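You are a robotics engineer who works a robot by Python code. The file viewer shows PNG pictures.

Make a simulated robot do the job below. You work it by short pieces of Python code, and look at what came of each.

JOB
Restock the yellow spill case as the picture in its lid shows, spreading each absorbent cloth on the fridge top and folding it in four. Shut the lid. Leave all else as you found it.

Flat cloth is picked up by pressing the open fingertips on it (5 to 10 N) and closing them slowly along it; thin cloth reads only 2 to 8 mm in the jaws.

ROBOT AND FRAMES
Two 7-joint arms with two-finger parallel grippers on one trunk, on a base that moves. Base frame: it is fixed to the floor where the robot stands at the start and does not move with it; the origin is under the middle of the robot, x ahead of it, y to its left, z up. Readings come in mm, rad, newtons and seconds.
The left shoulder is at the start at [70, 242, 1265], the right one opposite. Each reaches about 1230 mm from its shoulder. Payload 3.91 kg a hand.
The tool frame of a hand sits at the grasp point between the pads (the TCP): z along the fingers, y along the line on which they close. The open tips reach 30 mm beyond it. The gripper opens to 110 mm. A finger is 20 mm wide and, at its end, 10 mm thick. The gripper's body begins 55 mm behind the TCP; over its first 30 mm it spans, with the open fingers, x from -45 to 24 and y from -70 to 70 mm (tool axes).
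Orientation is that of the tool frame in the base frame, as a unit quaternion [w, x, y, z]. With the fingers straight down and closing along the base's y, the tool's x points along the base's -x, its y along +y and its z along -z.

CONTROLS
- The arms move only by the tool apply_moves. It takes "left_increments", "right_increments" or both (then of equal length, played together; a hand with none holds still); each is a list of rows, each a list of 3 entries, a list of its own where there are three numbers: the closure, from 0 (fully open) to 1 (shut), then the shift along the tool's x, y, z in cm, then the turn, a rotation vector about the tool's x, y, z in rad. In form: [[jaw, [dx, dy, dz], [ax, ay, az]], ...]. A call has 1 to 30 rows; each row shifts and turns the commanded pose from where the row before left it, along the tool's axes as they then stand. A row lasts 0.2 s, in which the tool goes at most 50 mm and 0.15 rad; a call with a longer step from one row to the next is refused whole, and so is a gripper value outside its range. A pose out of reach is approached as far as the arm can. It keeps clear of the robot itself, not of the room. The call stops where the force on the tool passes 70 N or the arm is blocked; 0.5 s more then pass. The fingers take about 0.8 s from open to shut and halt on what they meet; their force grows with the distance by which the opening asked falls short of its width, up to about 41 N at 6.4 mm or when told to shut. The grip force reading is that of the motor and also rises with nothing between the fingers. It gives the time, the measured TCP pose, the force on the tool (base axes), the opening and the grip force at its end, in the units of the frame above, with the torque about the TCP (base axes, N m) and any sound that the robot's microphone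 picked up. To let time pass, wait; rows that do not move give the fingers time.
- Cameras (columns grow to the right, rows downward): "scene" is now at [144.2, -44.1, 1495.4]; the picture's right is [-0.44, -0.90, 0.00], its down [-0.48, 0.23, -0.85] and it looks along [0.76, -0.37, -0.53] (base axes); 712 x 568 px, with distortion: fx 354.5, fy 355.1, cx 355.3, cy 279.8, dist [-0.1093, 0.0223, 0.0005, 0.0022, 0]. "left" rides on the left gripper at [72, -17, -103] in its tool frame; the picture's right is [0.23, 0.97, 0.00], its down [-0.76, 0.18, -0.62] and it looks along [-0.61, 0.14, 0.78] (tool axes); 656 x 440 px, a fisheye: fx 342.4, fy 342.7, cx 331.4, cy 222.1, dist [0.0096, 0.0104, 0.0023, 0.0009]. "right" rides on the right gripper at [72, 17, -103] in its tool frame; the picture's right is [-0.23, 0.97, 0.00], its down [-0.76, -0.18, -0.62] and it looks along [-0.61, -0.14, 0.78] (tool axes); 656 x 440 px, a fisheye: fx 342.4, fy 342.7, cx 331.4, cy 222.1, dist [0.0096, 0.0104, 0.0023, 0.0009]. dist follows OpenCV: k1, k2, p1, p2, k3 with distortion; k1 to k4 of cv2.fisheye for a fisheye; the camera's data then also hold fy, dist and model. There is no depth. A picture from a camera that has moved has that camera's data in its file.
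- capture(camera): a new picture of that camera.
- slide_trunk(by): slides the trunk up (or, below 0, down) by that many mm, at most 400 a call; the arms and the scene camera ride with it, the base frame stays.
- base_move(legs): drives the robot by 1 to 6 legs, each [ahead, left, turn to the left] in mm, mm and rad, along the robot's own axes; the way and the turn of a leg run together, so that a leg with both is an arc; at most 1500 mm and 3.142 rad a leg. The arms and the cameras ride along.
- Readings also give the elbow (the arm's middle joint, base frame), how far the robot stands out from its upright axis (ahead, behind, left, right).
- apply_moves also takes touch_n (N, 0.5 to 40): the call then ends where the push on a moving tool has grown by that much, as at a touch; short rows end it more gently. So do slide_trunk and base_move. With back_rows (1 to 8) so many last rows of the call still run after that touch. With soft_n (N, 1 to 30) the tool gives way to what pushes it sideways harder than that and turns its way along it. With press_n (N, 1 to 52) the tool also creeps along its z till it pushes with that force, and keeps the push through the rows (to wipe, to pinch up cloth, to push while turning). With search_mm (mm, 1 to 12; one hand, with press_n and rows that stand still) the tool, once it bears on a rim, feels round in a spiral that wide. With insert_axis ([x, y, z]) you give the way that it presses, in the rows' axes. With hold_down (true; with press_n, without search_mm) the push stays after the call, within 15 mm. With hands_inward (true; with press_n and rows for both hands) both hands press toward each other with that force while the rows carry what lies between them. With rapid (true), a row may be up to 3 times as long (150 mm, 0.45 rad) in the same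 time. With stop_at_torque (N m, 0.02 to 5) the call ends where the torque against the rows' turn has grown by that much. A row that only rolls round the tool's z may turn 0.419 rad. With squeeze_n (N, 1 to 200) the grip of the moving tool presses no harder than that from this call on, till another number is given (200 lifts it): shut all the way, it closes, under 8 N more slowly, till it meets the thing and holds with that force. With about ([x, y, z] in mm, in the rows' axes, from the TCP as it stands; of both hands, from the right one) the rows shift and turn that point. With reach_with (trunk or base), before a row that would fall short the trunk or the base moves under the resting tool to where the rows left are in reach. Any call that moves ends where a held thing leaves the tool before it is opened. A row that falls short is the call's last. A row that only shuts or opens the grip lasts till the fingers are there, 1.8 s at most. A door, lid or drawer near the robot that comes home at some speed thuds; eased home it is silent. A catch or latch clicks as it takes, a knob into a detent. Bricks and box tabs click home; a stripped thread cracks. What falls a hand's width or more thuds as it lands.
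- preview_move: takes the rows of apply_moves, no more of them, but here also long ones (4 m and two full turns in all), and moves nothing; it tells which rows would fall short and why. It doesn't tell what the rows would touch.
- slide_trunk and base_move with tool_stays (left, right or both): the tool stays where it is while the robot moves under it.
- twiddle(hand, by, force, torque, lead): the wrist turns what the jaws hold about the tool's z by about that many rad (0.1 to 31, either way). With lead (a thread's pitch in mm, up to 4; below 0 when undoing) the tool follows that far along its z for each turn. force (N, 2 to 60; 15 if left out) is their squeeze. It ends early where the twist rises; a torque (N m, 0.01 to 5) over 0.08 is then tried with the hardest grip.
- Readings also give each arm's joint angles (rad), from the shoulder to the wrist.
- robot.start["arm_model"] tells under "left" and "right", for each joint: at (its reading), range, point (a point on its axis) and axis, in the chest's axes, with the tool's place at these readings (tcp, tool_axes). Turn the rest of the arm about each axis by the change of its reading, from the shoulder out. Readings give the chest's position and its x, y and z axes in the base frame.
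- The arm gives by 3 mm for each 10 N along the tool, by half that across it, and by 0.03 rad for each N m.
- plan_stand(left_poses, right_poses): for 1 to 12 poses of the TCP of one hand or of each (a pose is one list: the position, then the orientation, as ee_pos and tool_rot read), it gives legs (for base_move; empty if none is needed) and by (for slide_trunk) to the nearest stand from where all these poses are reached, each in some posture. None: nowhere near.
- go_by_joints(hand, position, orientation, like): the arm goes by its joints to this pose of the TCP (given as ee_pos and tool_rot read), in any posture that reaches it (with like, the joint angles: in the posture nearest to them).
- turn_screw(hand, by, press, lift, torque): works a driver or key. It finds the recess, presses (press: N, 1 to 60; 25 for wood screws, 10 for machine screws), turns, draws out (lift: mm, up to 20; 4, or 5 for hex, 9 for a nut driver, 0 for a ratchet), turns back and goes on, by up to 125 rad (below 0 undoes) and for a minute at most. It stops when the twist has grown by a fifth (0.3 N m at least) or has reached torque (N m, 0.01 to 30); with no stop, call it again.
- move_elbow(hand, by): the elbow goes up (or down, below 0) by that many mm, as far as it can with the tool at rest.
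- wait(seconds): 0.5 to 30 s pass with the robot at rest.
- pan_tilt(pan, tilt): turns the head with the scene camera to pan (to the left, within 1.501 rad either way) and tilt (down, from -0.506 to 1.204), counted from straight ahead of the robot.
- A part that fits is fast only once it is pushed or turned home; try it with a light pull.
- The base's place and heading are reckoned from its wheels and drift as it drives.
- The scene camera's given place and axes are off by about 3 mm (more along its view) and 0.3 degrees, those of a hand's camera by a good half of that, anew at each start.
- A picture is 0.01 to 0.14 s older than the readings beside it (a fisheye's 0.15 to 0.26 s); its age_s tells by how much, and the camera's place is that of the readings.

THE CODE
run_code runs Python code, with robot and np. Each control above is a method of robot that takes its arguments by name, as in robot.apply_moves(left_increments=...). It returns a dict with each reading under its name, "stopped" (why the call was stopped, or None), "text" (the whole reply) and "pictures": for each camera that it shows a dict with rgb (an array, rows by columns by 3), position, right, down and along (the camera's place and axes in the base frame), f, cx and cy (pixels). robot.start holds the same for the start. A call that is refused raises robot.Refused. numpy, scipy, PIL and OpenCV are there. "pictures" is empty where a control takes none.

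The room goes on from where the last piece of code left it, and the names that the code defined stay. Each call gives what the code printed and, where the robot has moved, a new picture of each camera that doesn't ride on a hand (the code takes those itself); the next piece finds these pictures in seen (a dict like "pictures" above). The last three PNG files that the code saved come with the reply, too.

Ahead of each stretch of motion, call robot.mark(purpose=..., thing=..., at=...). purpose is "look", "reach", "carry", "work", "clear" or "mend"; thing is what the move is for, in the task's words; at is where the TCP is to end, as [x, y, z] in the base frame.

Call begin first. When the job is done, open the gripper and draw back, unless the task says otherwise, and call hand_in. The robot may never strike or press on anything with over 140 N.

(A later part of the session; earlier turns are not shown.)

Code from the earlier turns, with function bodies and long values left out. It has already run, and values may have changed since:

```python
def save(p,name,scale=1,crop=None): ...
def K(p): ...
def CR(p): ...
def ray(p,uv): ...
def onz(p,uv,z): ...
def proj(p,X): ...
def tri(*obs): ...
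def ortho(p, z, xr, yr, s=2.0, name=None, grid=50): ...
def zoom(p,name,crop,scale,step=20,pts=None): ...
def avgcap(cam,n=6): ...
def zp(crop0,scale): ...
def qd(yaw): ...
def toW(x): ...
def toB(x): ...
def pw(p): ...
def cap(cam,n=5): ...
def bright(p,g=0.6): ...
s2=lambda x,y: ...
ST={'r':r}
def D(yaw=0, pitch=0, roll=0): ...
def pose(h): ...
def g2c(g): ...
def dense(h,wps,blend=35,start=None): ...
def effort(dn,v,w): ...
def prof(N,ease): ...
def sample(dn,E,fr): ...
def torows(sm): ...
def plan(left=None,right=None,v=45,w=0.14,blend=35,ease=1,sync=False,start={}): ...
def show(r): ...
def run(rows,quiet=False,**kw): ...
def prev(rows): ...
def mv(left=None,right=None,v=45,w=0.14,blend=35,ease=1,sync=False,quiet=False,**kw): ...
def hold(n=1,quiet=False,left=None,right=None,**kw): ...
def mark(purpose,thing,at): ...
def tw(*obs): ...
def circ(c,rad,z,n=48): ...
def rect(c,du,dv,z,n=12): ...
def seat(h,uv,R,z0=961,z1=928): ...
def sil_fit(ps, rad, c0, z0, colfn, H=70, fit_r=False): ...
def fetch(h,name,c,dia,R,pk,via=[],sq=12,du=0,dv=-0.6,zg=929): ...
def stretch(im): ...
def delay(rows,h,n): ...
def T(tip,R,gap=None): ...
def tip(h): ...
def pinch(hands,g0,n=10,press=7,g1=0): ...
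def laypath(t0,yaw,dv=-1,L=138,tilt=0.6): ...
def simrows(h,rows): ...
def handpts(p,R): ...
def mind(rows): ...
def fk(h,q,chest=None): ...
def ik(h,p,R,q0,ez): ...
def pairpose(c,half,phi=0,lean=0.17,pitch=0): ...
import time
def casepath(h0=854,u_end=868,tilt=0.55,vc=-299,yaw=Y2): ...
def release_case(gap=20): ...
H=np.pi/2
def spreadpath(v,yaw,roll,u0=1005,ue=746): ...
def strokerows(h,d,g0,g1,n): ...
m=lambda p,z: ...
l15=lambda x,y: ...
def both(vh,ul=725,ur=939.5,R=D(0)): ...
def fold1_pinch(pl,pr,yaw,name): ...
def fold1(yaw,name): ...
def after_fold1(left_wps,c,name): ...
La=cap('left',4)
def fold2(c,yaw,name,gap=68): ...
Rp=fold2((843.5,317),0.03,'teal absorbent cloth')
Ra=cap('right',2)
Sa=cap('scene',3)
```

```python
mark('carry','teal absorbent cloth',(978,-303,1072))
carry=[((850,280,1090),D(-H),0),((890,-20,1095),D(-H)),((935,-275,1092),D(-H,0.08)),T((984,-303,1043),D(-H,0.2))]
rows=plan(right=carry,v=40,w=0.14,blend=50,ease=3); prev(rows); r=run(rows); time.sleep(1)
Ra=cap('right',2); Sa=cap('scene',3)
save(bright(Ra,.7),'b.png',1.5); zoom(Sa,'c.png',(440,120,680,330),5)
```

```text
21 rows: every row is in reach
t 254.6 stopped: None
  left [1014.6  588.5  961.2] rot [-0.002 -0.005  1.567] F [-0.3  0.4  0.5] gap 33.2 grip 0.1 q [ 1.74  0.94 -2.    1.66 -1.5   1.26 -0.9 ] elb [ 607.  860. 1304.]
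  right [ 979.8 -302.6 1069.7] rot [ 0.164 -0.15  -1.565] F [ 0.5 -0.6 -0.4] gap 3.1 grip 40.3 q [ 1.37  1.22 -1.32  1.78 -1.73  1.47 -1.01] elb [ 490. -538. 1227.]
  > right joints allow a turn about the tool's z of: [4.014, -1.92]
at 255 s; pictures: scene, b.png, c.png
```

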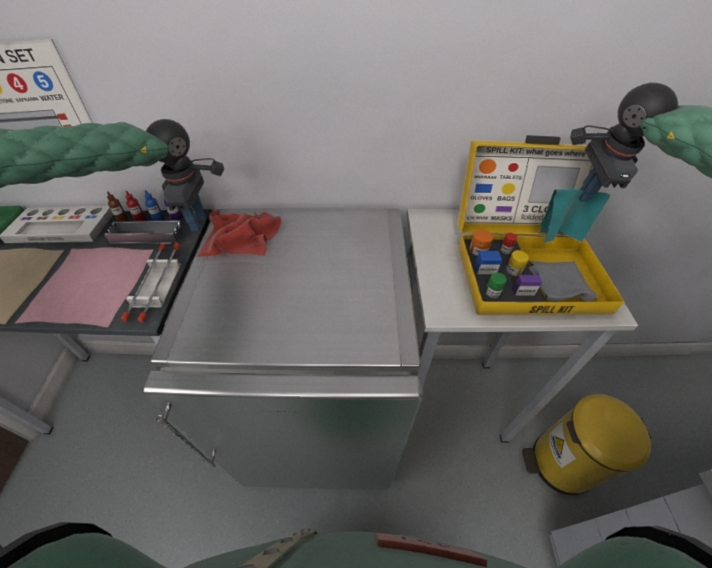

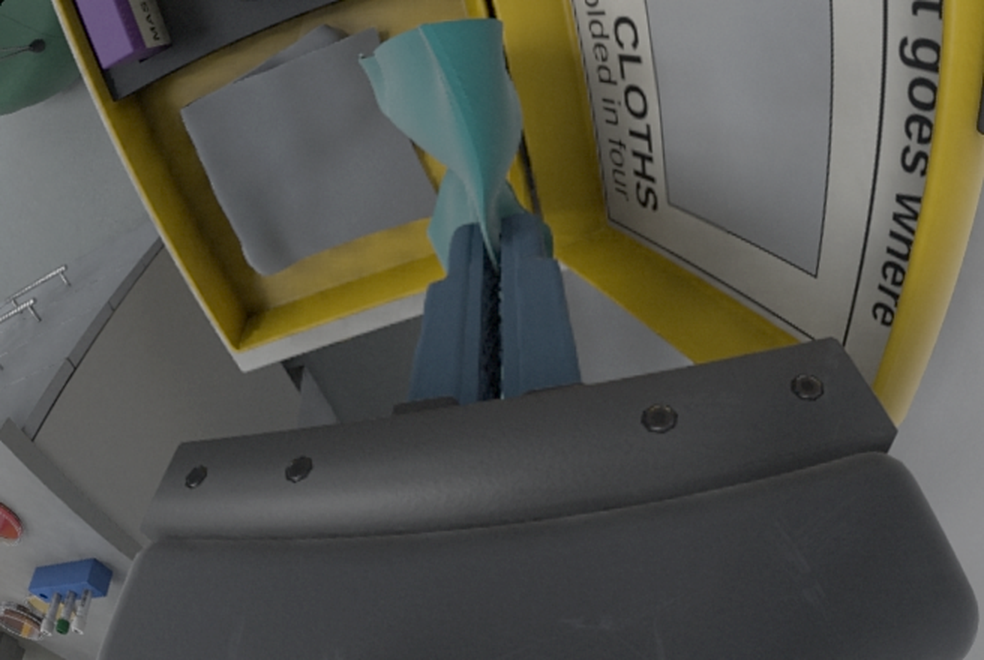

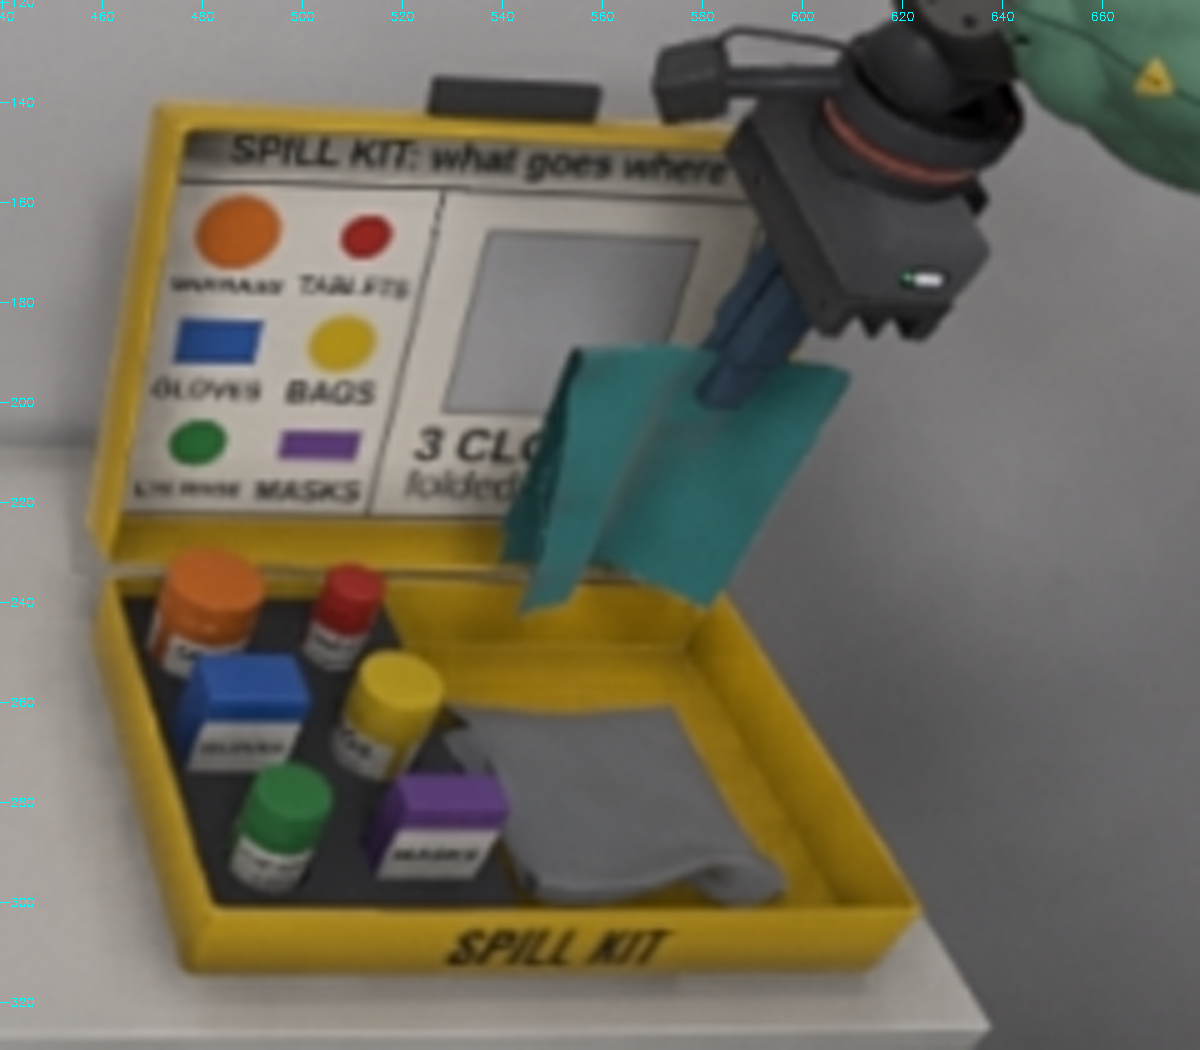

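```python
e=zp((440,120),5)
print('left near',tri((Sa,e(521,614)),(Ra,l15(360,56))))
print('right near',tri((Sa,e(708,610)),(Ra,l15(428,232))))
print('left far',[onz(Sa,e(500,562),z).round() for z in (930,935,940)], tip('right'))
ortho(bright(Ra,.7),860,(790,1040),(-410,-180),4,'a.png');
```

```text
left near (array([ 956.9, -243.8,  931.6]), [1.4, 1.4])
right near (array([ 961.1, -339.7,  931.5]), [2.0, 2.0])
left far [array([ 996., -250.,  930.]), array([ 990., -246.,  935.]), array([ 984., -242.,  940.])] [ 985.7573604  -302.39138825 1040.2967739 ]
at 255 s; pictures: a.png
```

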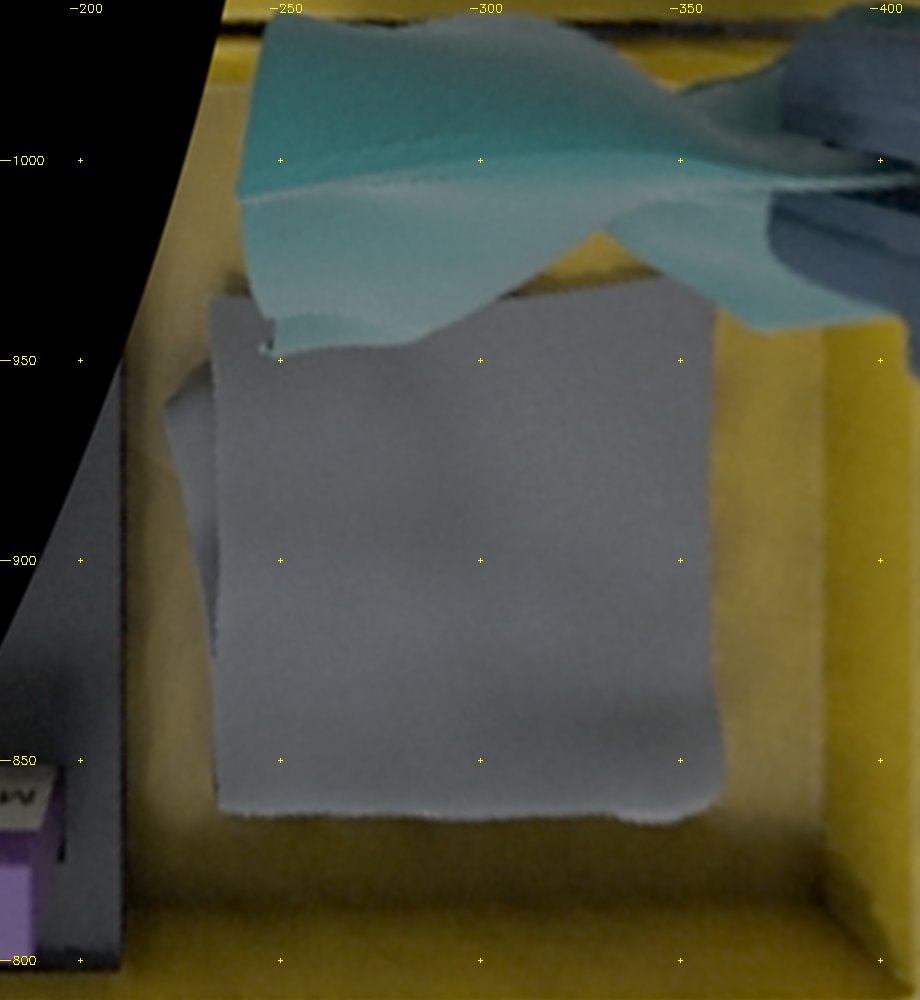

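```python
mark('carry','teal absorbent cloth',(850,-303,903))
wp=[T((u,-303,z),D(-H,t)) for u,z,t in ((988,1003,.23),(999,972,.27),(965,952,.33),(930,931,.40),(892,901,.5),(866,878,.55))]
r=mv(right=wp,v=17,w=0.1,blend=14,ease=2)
Ra=cap('right',3); Sa=cap('scene',3)
save(bright(Ra,.7),'b.png',1.5); zoom(Sa,'c.png',(440,160,680,340),5)
```

```text
t 258.6 stopped: None
  left [1014.8  588.3  961.3] rot [-0.002 -0.005  1.567] F [-0.   0.1  0.4] gap 33.2 grip 0.0 q [ 1.73  0.94 -2.    1.65 -1.5   1.26 -0.9 ] elb [ 610.  859. 1304.]
  right [ 850.2 -303.4  902.7] rot [ 0.433 -0.43  -1.526] F [ 0.8 -0.2 -0.3] gap 3.1 grip 41.1 q [ 1.06  1.47 -1.44  2.12 -2.27  0.88 -0.66] elb [ 353. -578. 1222.]
  > right joints allow a turn about the tool's z of: [3.665, -2.269]
at 259 s; pictures: scene, b.png, c.png
```

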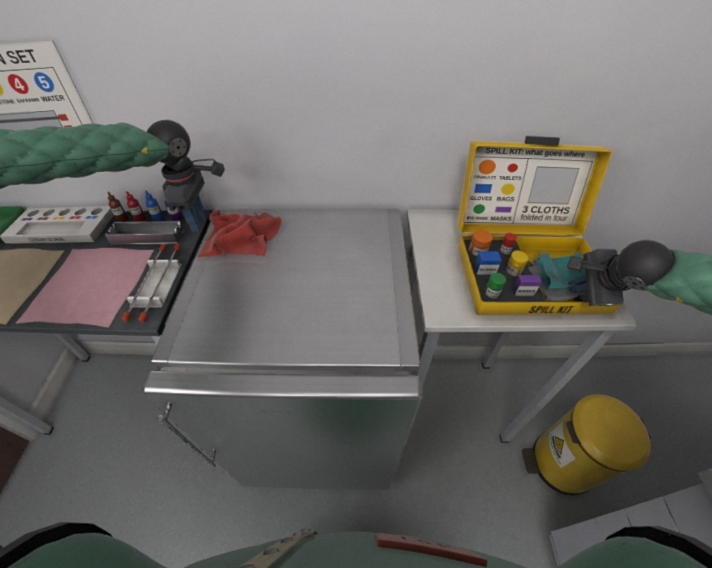

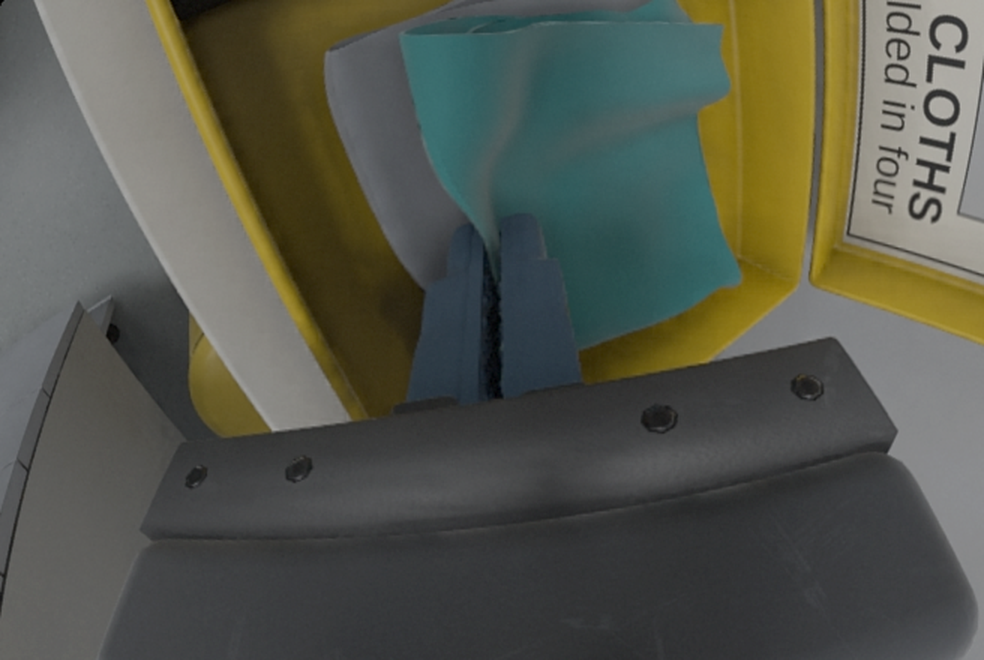

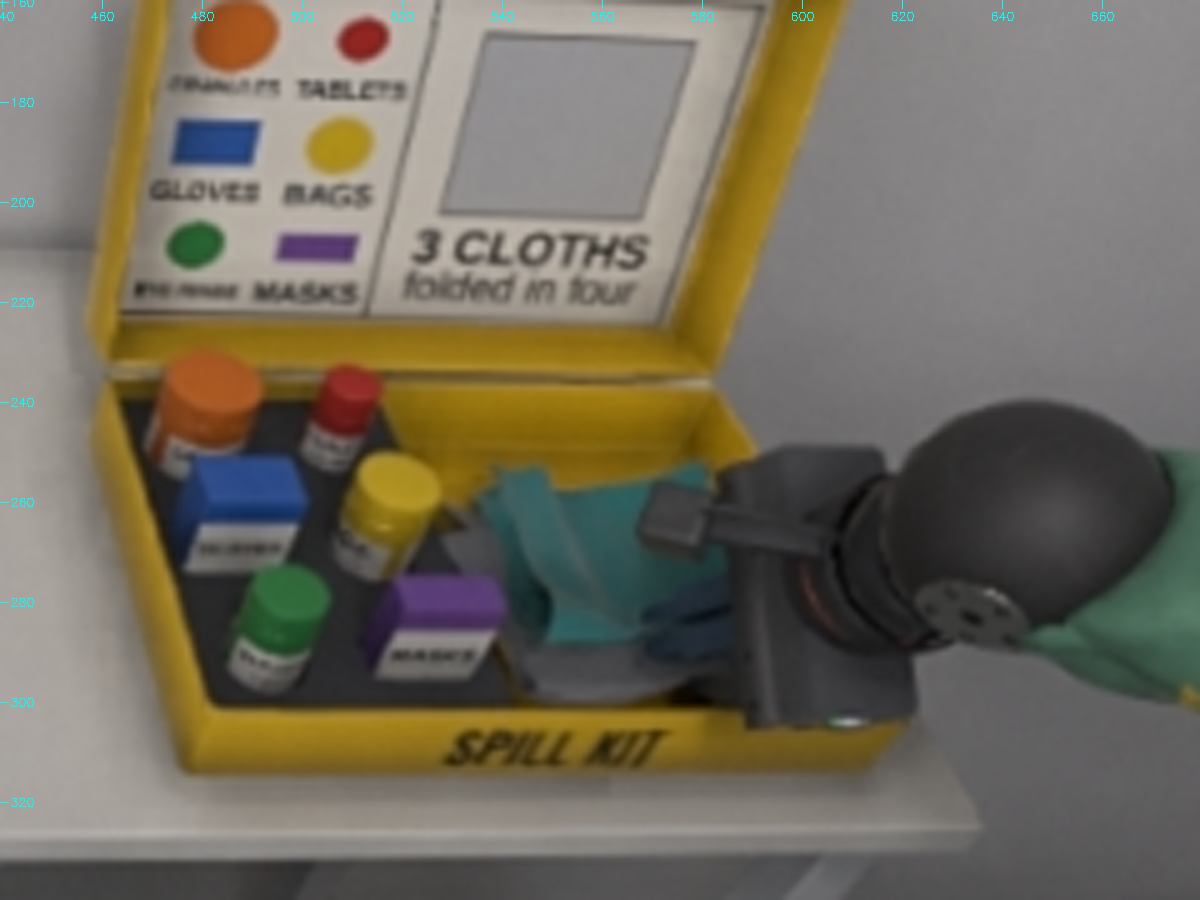

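```python
def release_case(gap=20,end=((865,-270,1030),D(-H,0.1),34)):
    p,R=pose('right')
    mark('clear','absorbent cloth',end[0])
    hold(3,right=gap,quiet=True)
    b1=p-R.apply([0,0,38])
    return mv(right=[(b1,R,gap),(b1+[-22,0,40],R,gap),end],v=28,blend=20,ease=2)
r=release_case()
Ra=cap('right',4); Sa=cap('scene',5)
save(bright(Ra,.7),'b.png',1.5); zoom(Sa,'c.png',(440,160,680,340),5)
ortho(bright(Ra,.7),868,(790,1040),(-410,-180),4,'a.png');
```

```text
t 262.6 stopped: None
  left [1014.6  588.5  961.3] rot [ 0.    -0.002  1.567] F [-0.4 -0.1  0.4] gap 33.2 grip 0.0 q [ 1.73  0.94 -2.    1.65 -1.5   1.26 -0.9 ] elb [ 609.  859. 1304.]
  right [ 864.6 -270.4 1029.2] rot [ 0.078 -0.085 -1.563] F [ 0.3 -0.4 -0.1] gap 33.1 grip 0.0 q [ 1.27  1.33 -1.31  2.04 -1.72  1.49 -0.87] elb [ 429. -562. 1225.]
  > right joints allow a turn about the tool's z of: [3.84, -2.094]
at 263 s; pictures: scene, b.png, c.png, a.png
```

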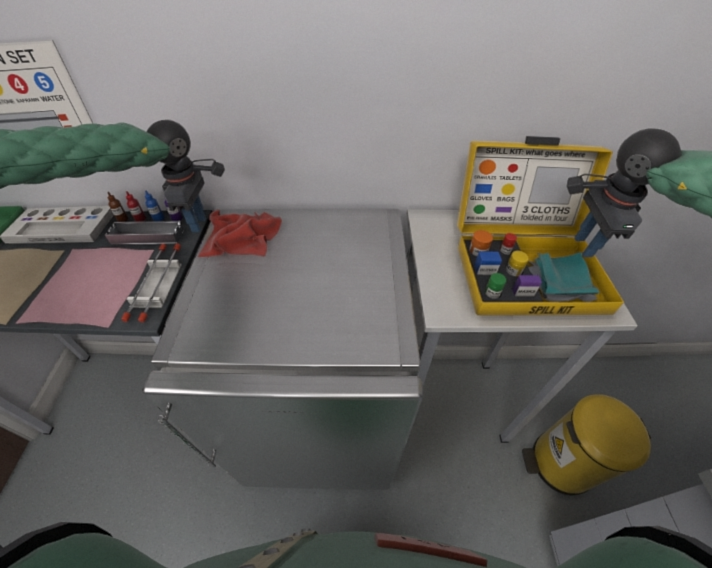

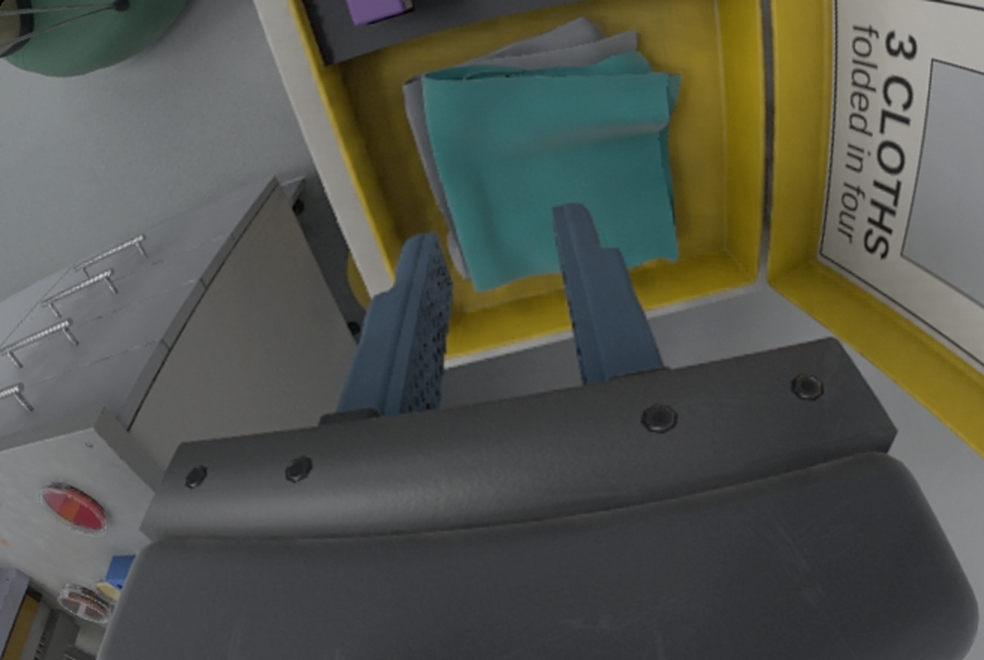

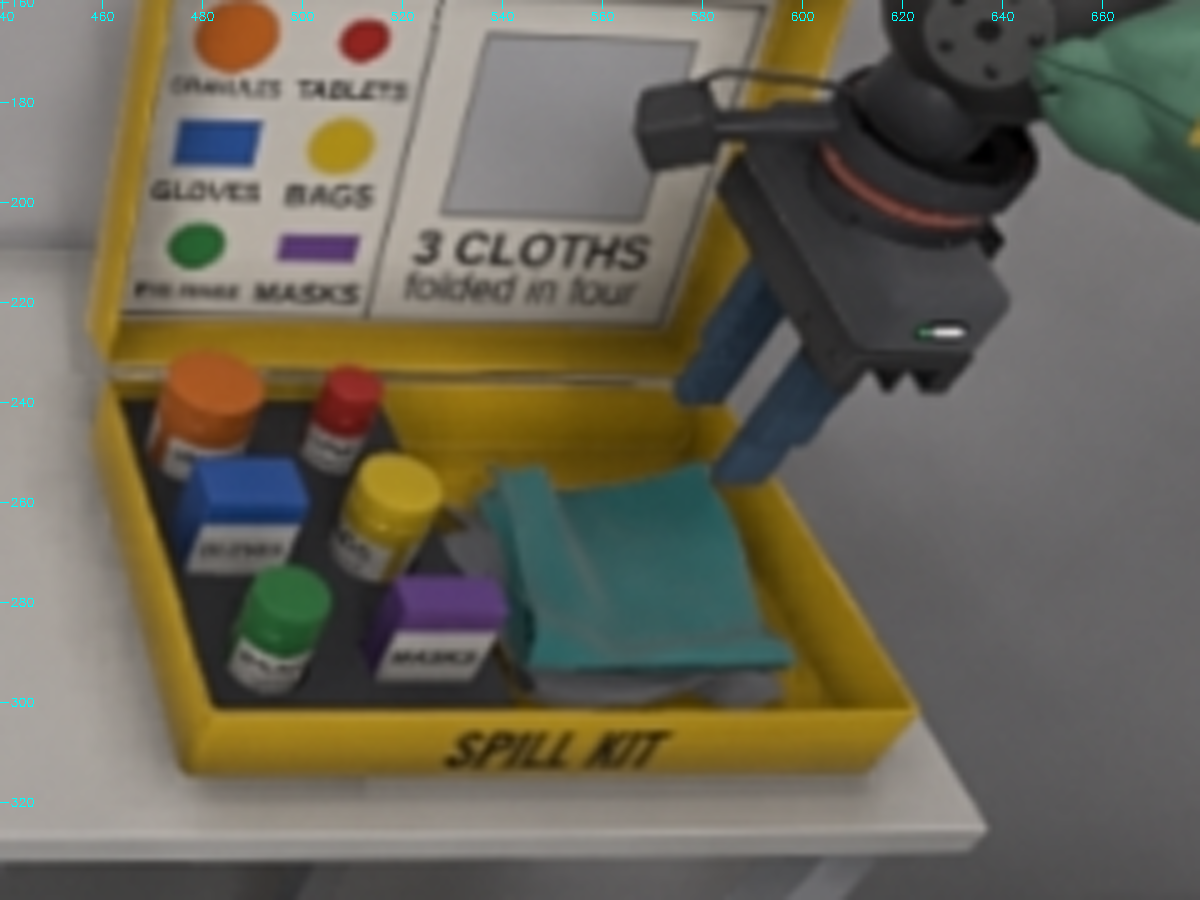

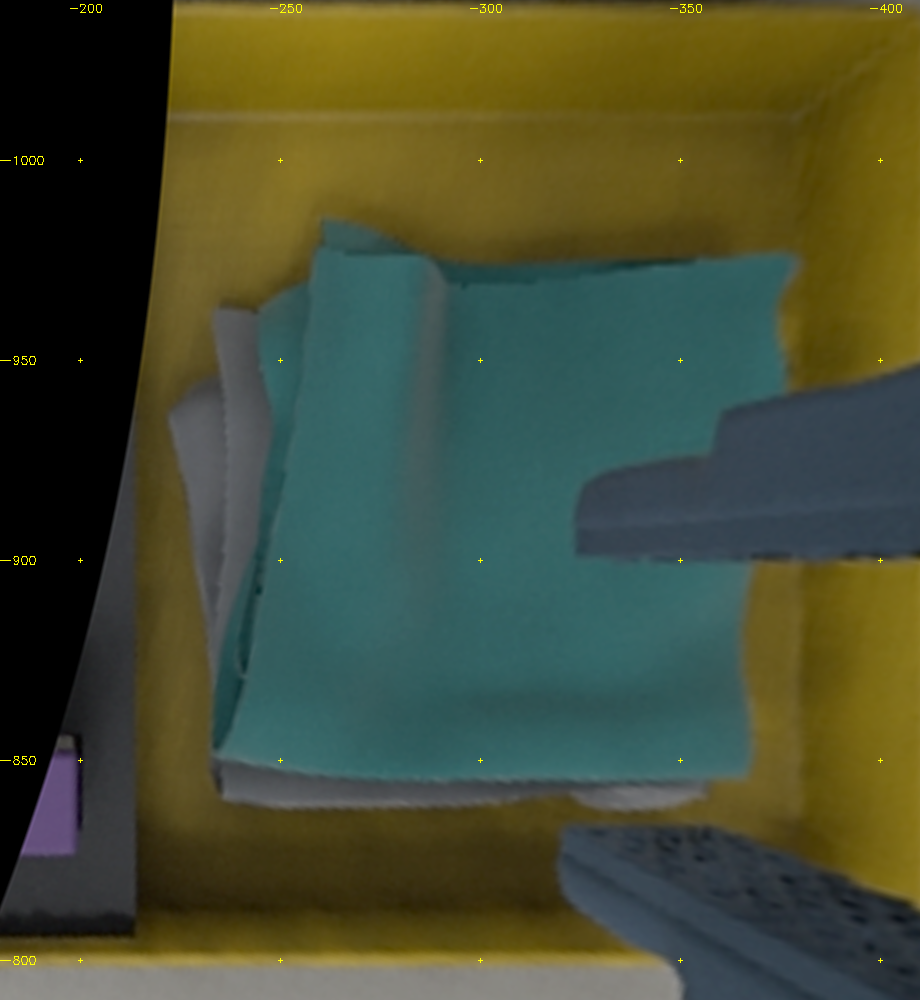

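```python
e=zp((440,160),5)
print('teal crease',tri((Sa,e(528,668)),(Ra,proj(Ra,(850,-235,868)))),tri((Sa,e(792,662)),(Ra,proj(Ra,(846,-367,868)))))
La=cap('left',8); Sa=cap('scene',10)
ortho(bright(La,.7),852,(960,1120),(520,640),7,'a.png',grid=10)
zoom(bright(Sa,.8),'c.png',(190,200,290,265),12,step=10)
zoom(bright(La,.7),'b.png',(80,0,460,220),3)
```

```text
teal crease (array([ 850.5, -234.1,  872.5]), [0.3, 0.3]) (array([ 847.2, -358.9,  880.4]), [0.2, 0.2])
at 263 s; pictures: a.png, c.png, b.png
```

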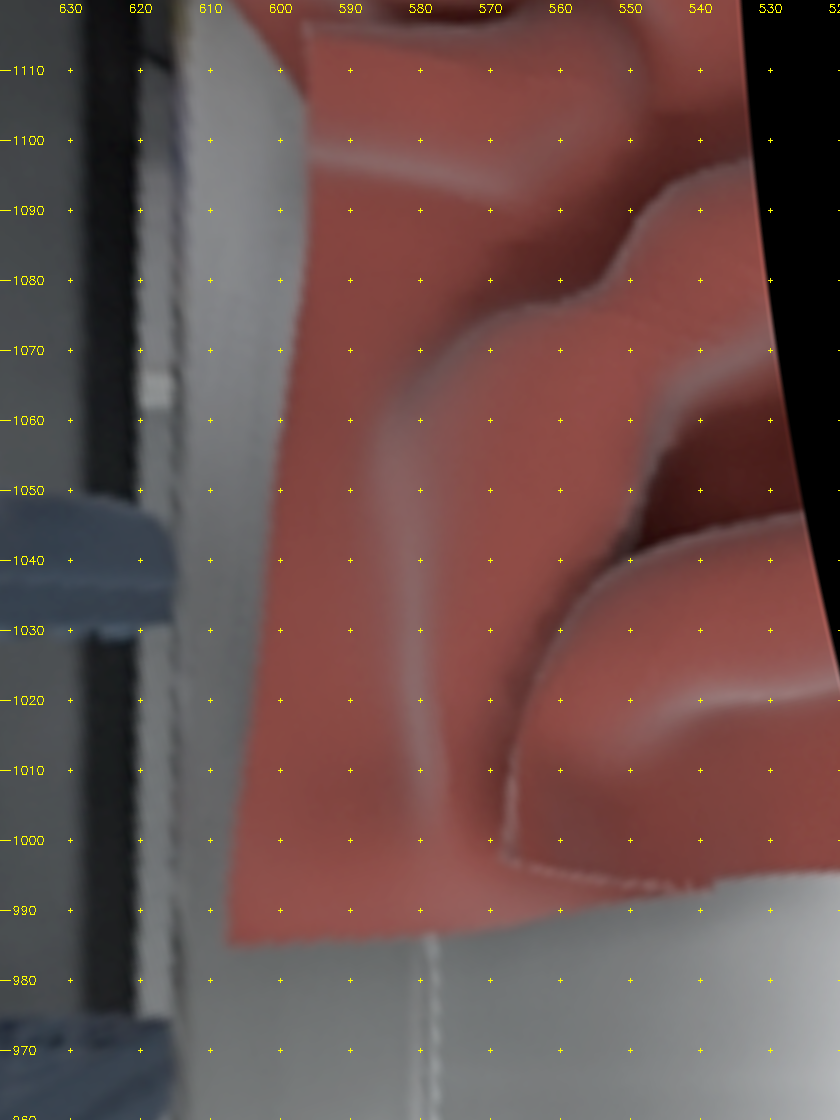

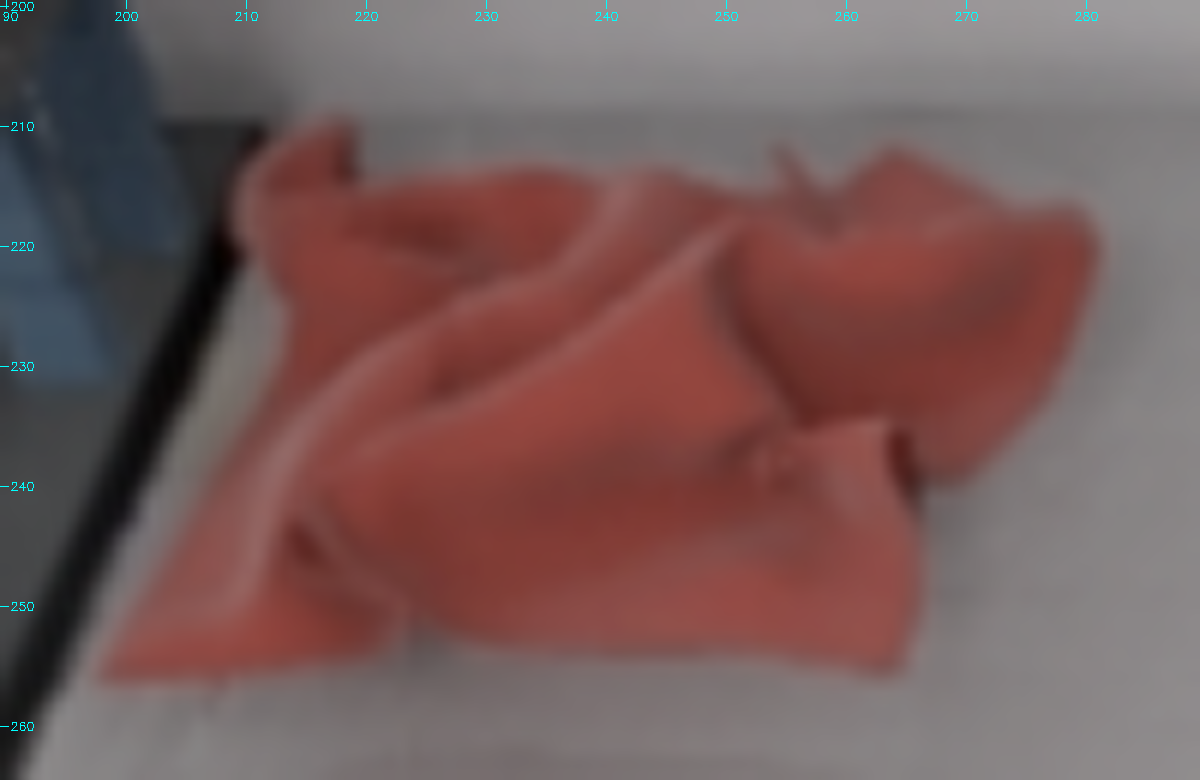

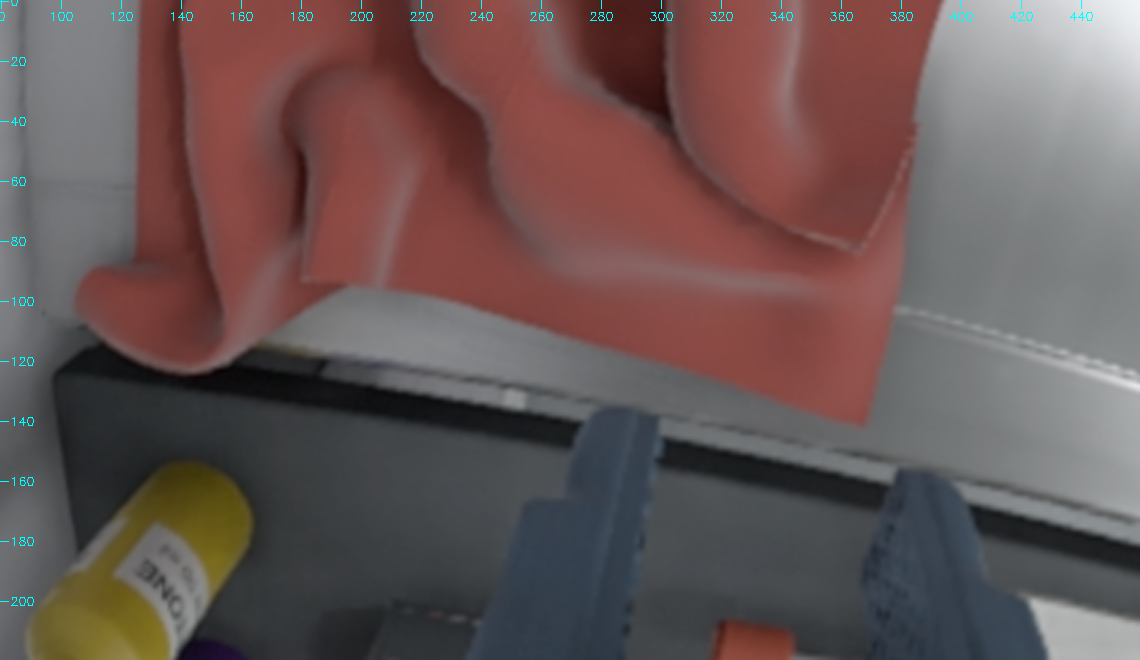

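```python
mark('reach','red absorbent cloth, near left corner',(1014,590,882))
r=mv(left=[((1014,590,915),D(H),34),((1014,590,885),)],v=26,blend=10,quiet=True)
mark('work','red absorbent cloth',(1014,590,882))
r=hold(3,left=34,press_n=7,quiet=True)
r=pinch(['left'],34,n=7)
La=cap('left',3); save(bright(La,.7),'b.png',1.5)
if 1.5<r['left_finger_gap']<9:
    rl=plan(left=[T((1012,591,863),D(H,0,-0.15),0),T((1008,596,870),D(H,0,-0.55),0)],v=12,w=0.08)
    rr=plan(right=[((905,20,1025),D(-H),34),((1012,400,990),D(-H,0,0.05),34),((1015,428,945),D(-H))],v=46,blend=60)
    rows=delay({**rl,**rr},'left',3); print(mind(rows)); prev(rows)
```

```text
t 268.6 stopped: None
  left [1013.9  592.4  881.6] rot [ 0.002 -0.002  1.57 ] F [-0.9  0.3  7.5] gap 2.2 grip 41.2 q [ 1.62  0.92 -2.01  1.6  -1.56  1.17 -0.9 ] elb [ 621.  850. 1271.]
  right [ 864.4 -270.5 1029.5] rot [ 0.078 -0.085 -1.563] F [ 0.3 -0.5 -0.1] gap 33.1 grip 0.1 q [ 1.27  1.33 -1.31  2.04 -1.73  1.49 -0.87] elb [ 429. -561. 1228.]
  > left joints allow a turn about the tool's z of: [2.094, -3.84]
[685, 642, 600, 560, 525, 491, 458, 427, 397, 366, 331, 289, 247, 206, 166, 127, 83, 63]
18 rows: every row is in reach
at 269 s; pictures: scene, b.png
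```

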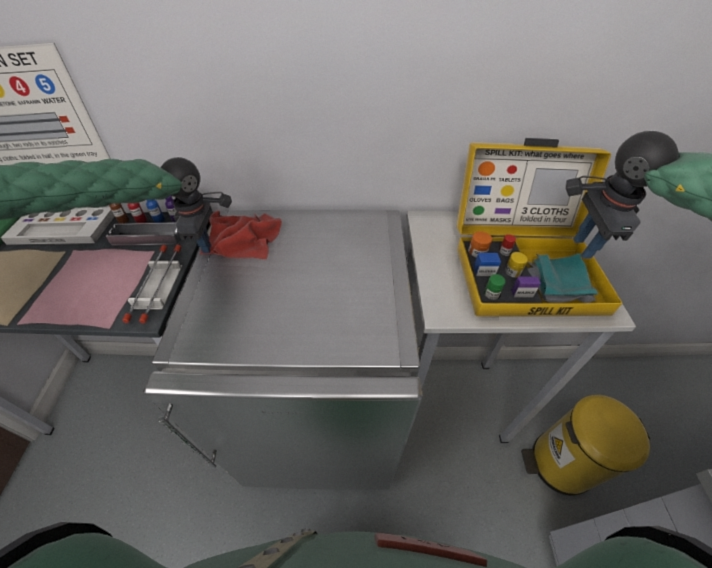

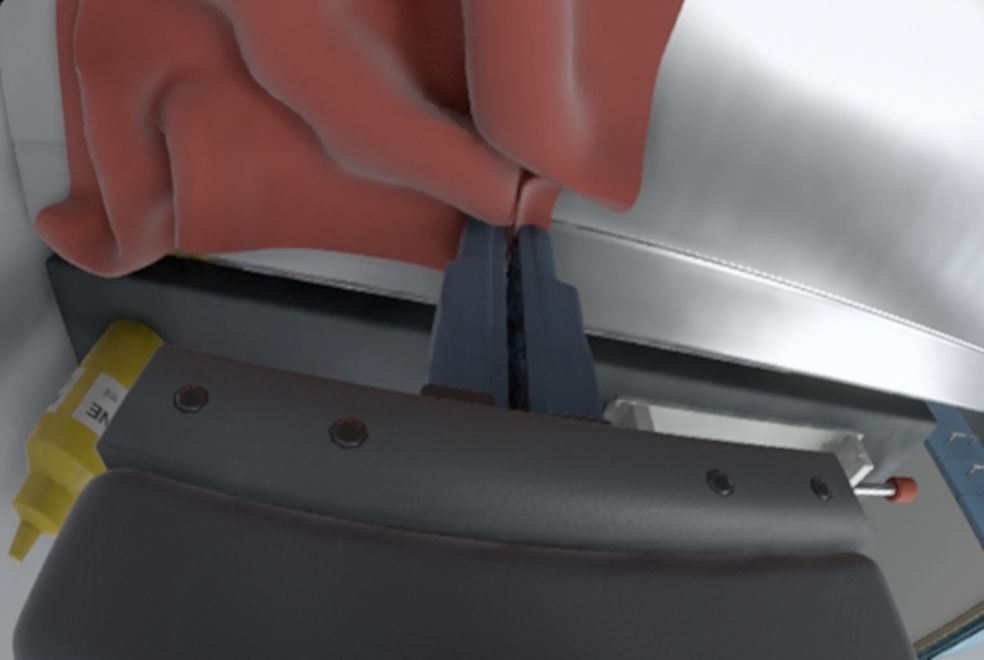

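```python
mark('reach','red absorbent cloth, near right corner',(1015,428,945))
r=run(rows)
Ra=cap('right',6); Sa=cap('scene',5)
ortho(bright(Ra,.7),853,(950,1110),(370,510),7,'a.png',grid=10)
zoom(bright(Ra,.7),'b.png',(200,0,620,220),3); zoom(bright(Sa,.8),'c.png',(150,150,330,280),7)
```

```text
t 273.4 stopped: None
  left [1007.9  611.5  892. ] rot [-0.433  0.432  1.532] F [ 0.   0.  -0.1] gap 2.2 grip 40.9 q [ 1.44  1.05 -1.78  1.53 -1.07  1.04 -1.32] elb [ 560.  894. 1224.]
  right [1017.2  428.5  943.8] rot [ 0.     0.    -1.575] F [ 0.2 -0.3 -0.1] gap 33.1 grip 0.1 q [ 1.33  0.05 -1.46  1.27 -1.84  1.58 -0.36] elb [ 795.  -31. 1143.]
  > left joints allow a turn about the tool's z of: [1.745, -4.538]
  > right joints allow a turn about the tool's z of: [3.491, -2.618]
at 273 s; pictures: scene, a.png, b.png, c.png
```

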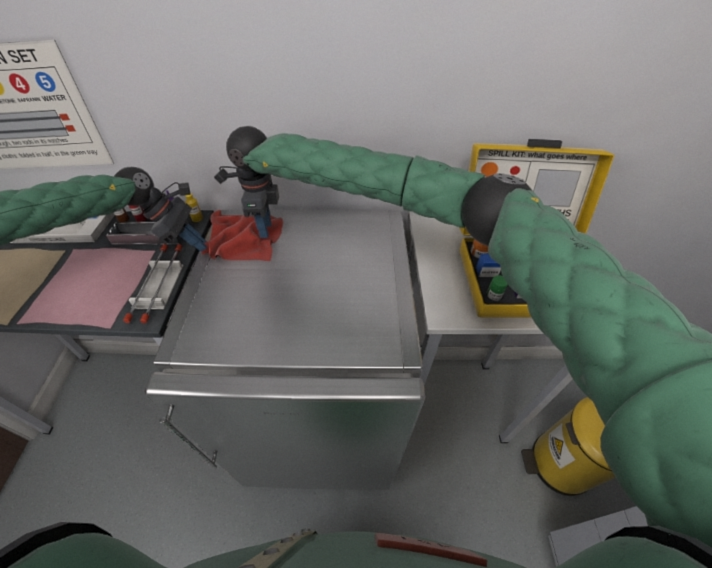

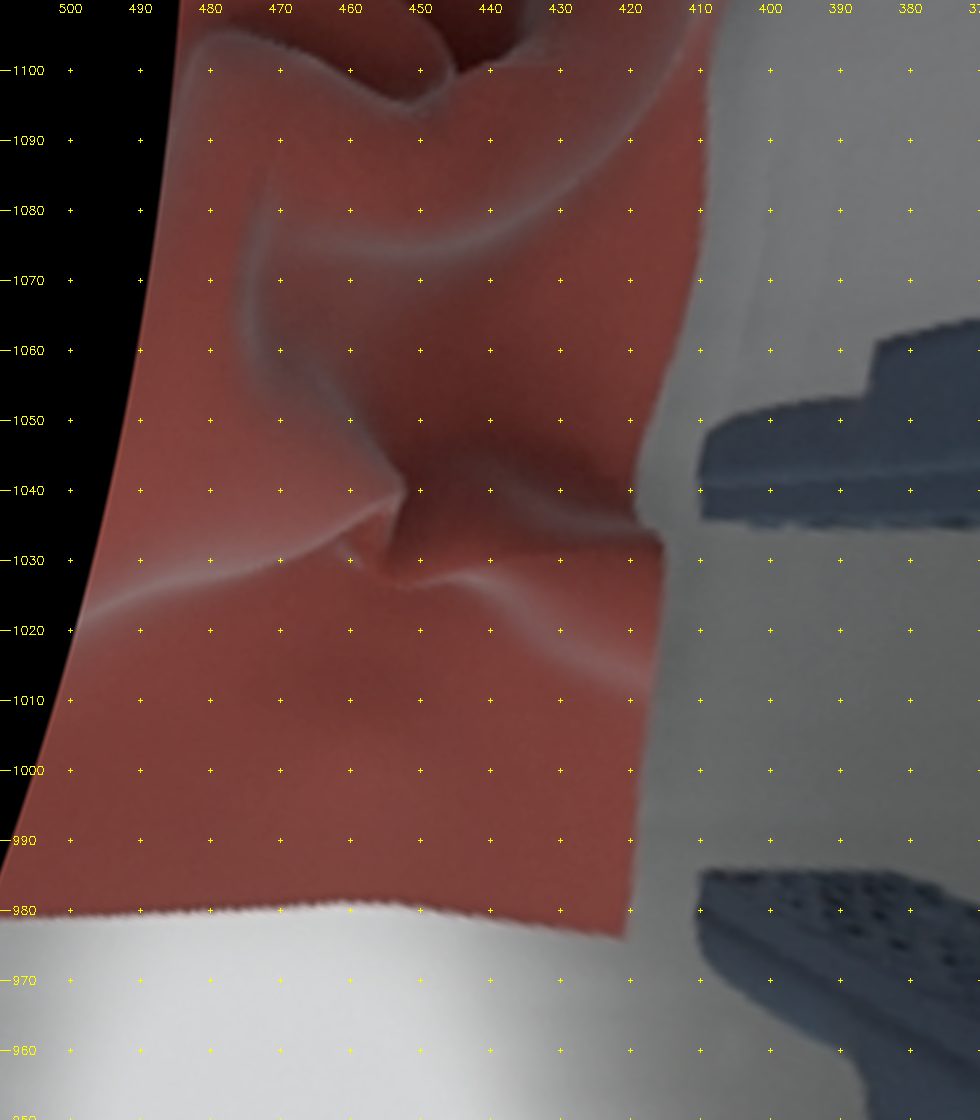

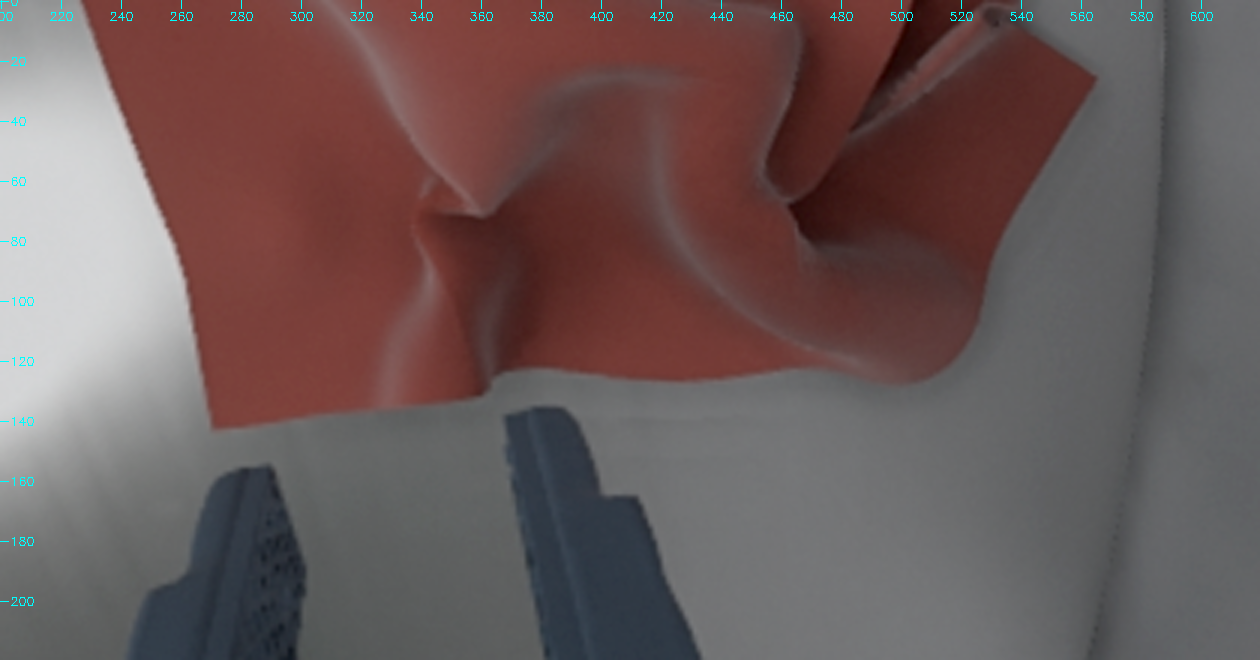

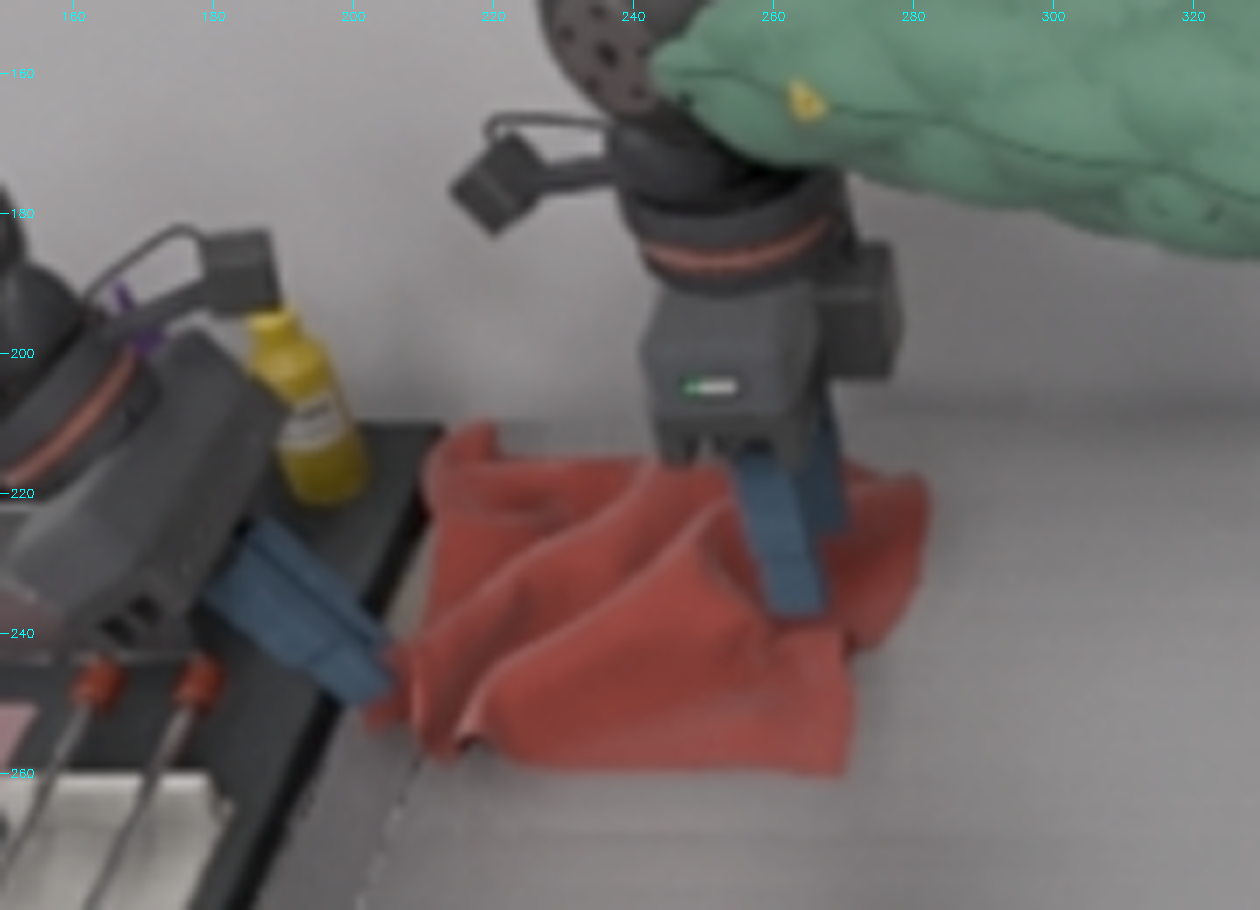

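```python
mark('reach','red absorbent cloth, near right corner',(1002,434.5,882))
rows=plan(right=[((1002,434.5,915),D(-H),32),((1002,434.5,885),)],v=25,blend=12); prev(rows); r=run(rows,quiet=True)
mark('work','red absorbent cloth',(1002,434.5,882))
r=hold(3,right=32,press_n=7,quiet=True)
r=pinch(['right'],32,n=7)
Ra=cap('right',3); Sa=cap('scene',4)
save(bright(Ra,.7),'b.png',1.5); zoom(bright(Sa,.8),'c.png',(150,170,330,280),7)
```

```text
4 rows: every row is in reach
t 279.1 stopped: None
  left [1007.8  611.7  892.2] rot [-0.433  0.432  1.53 ] F [0. 0. 0.] gap 2.2 grip 41.1 q [ 1.44  1.05 -1.78  1.52 -1.06  1.04 -1.32] elb [ 561.  893. 1224.]
  right [1001.6  435.2  881.9] rot [-0.007 -0.003 -1.565] F [-0.  -0.7  5.5] gap 2.2 grip 41.4 q [ 1.27  0.04 -1.5   1.25 -1.88  1.53 -0.36] elb [ 788.  -25. 1113.]
  > right joints allow a turn about the tool's z of: [3.84, -2.618]
at 279 s; pictures: scene, b.png, c.png
```

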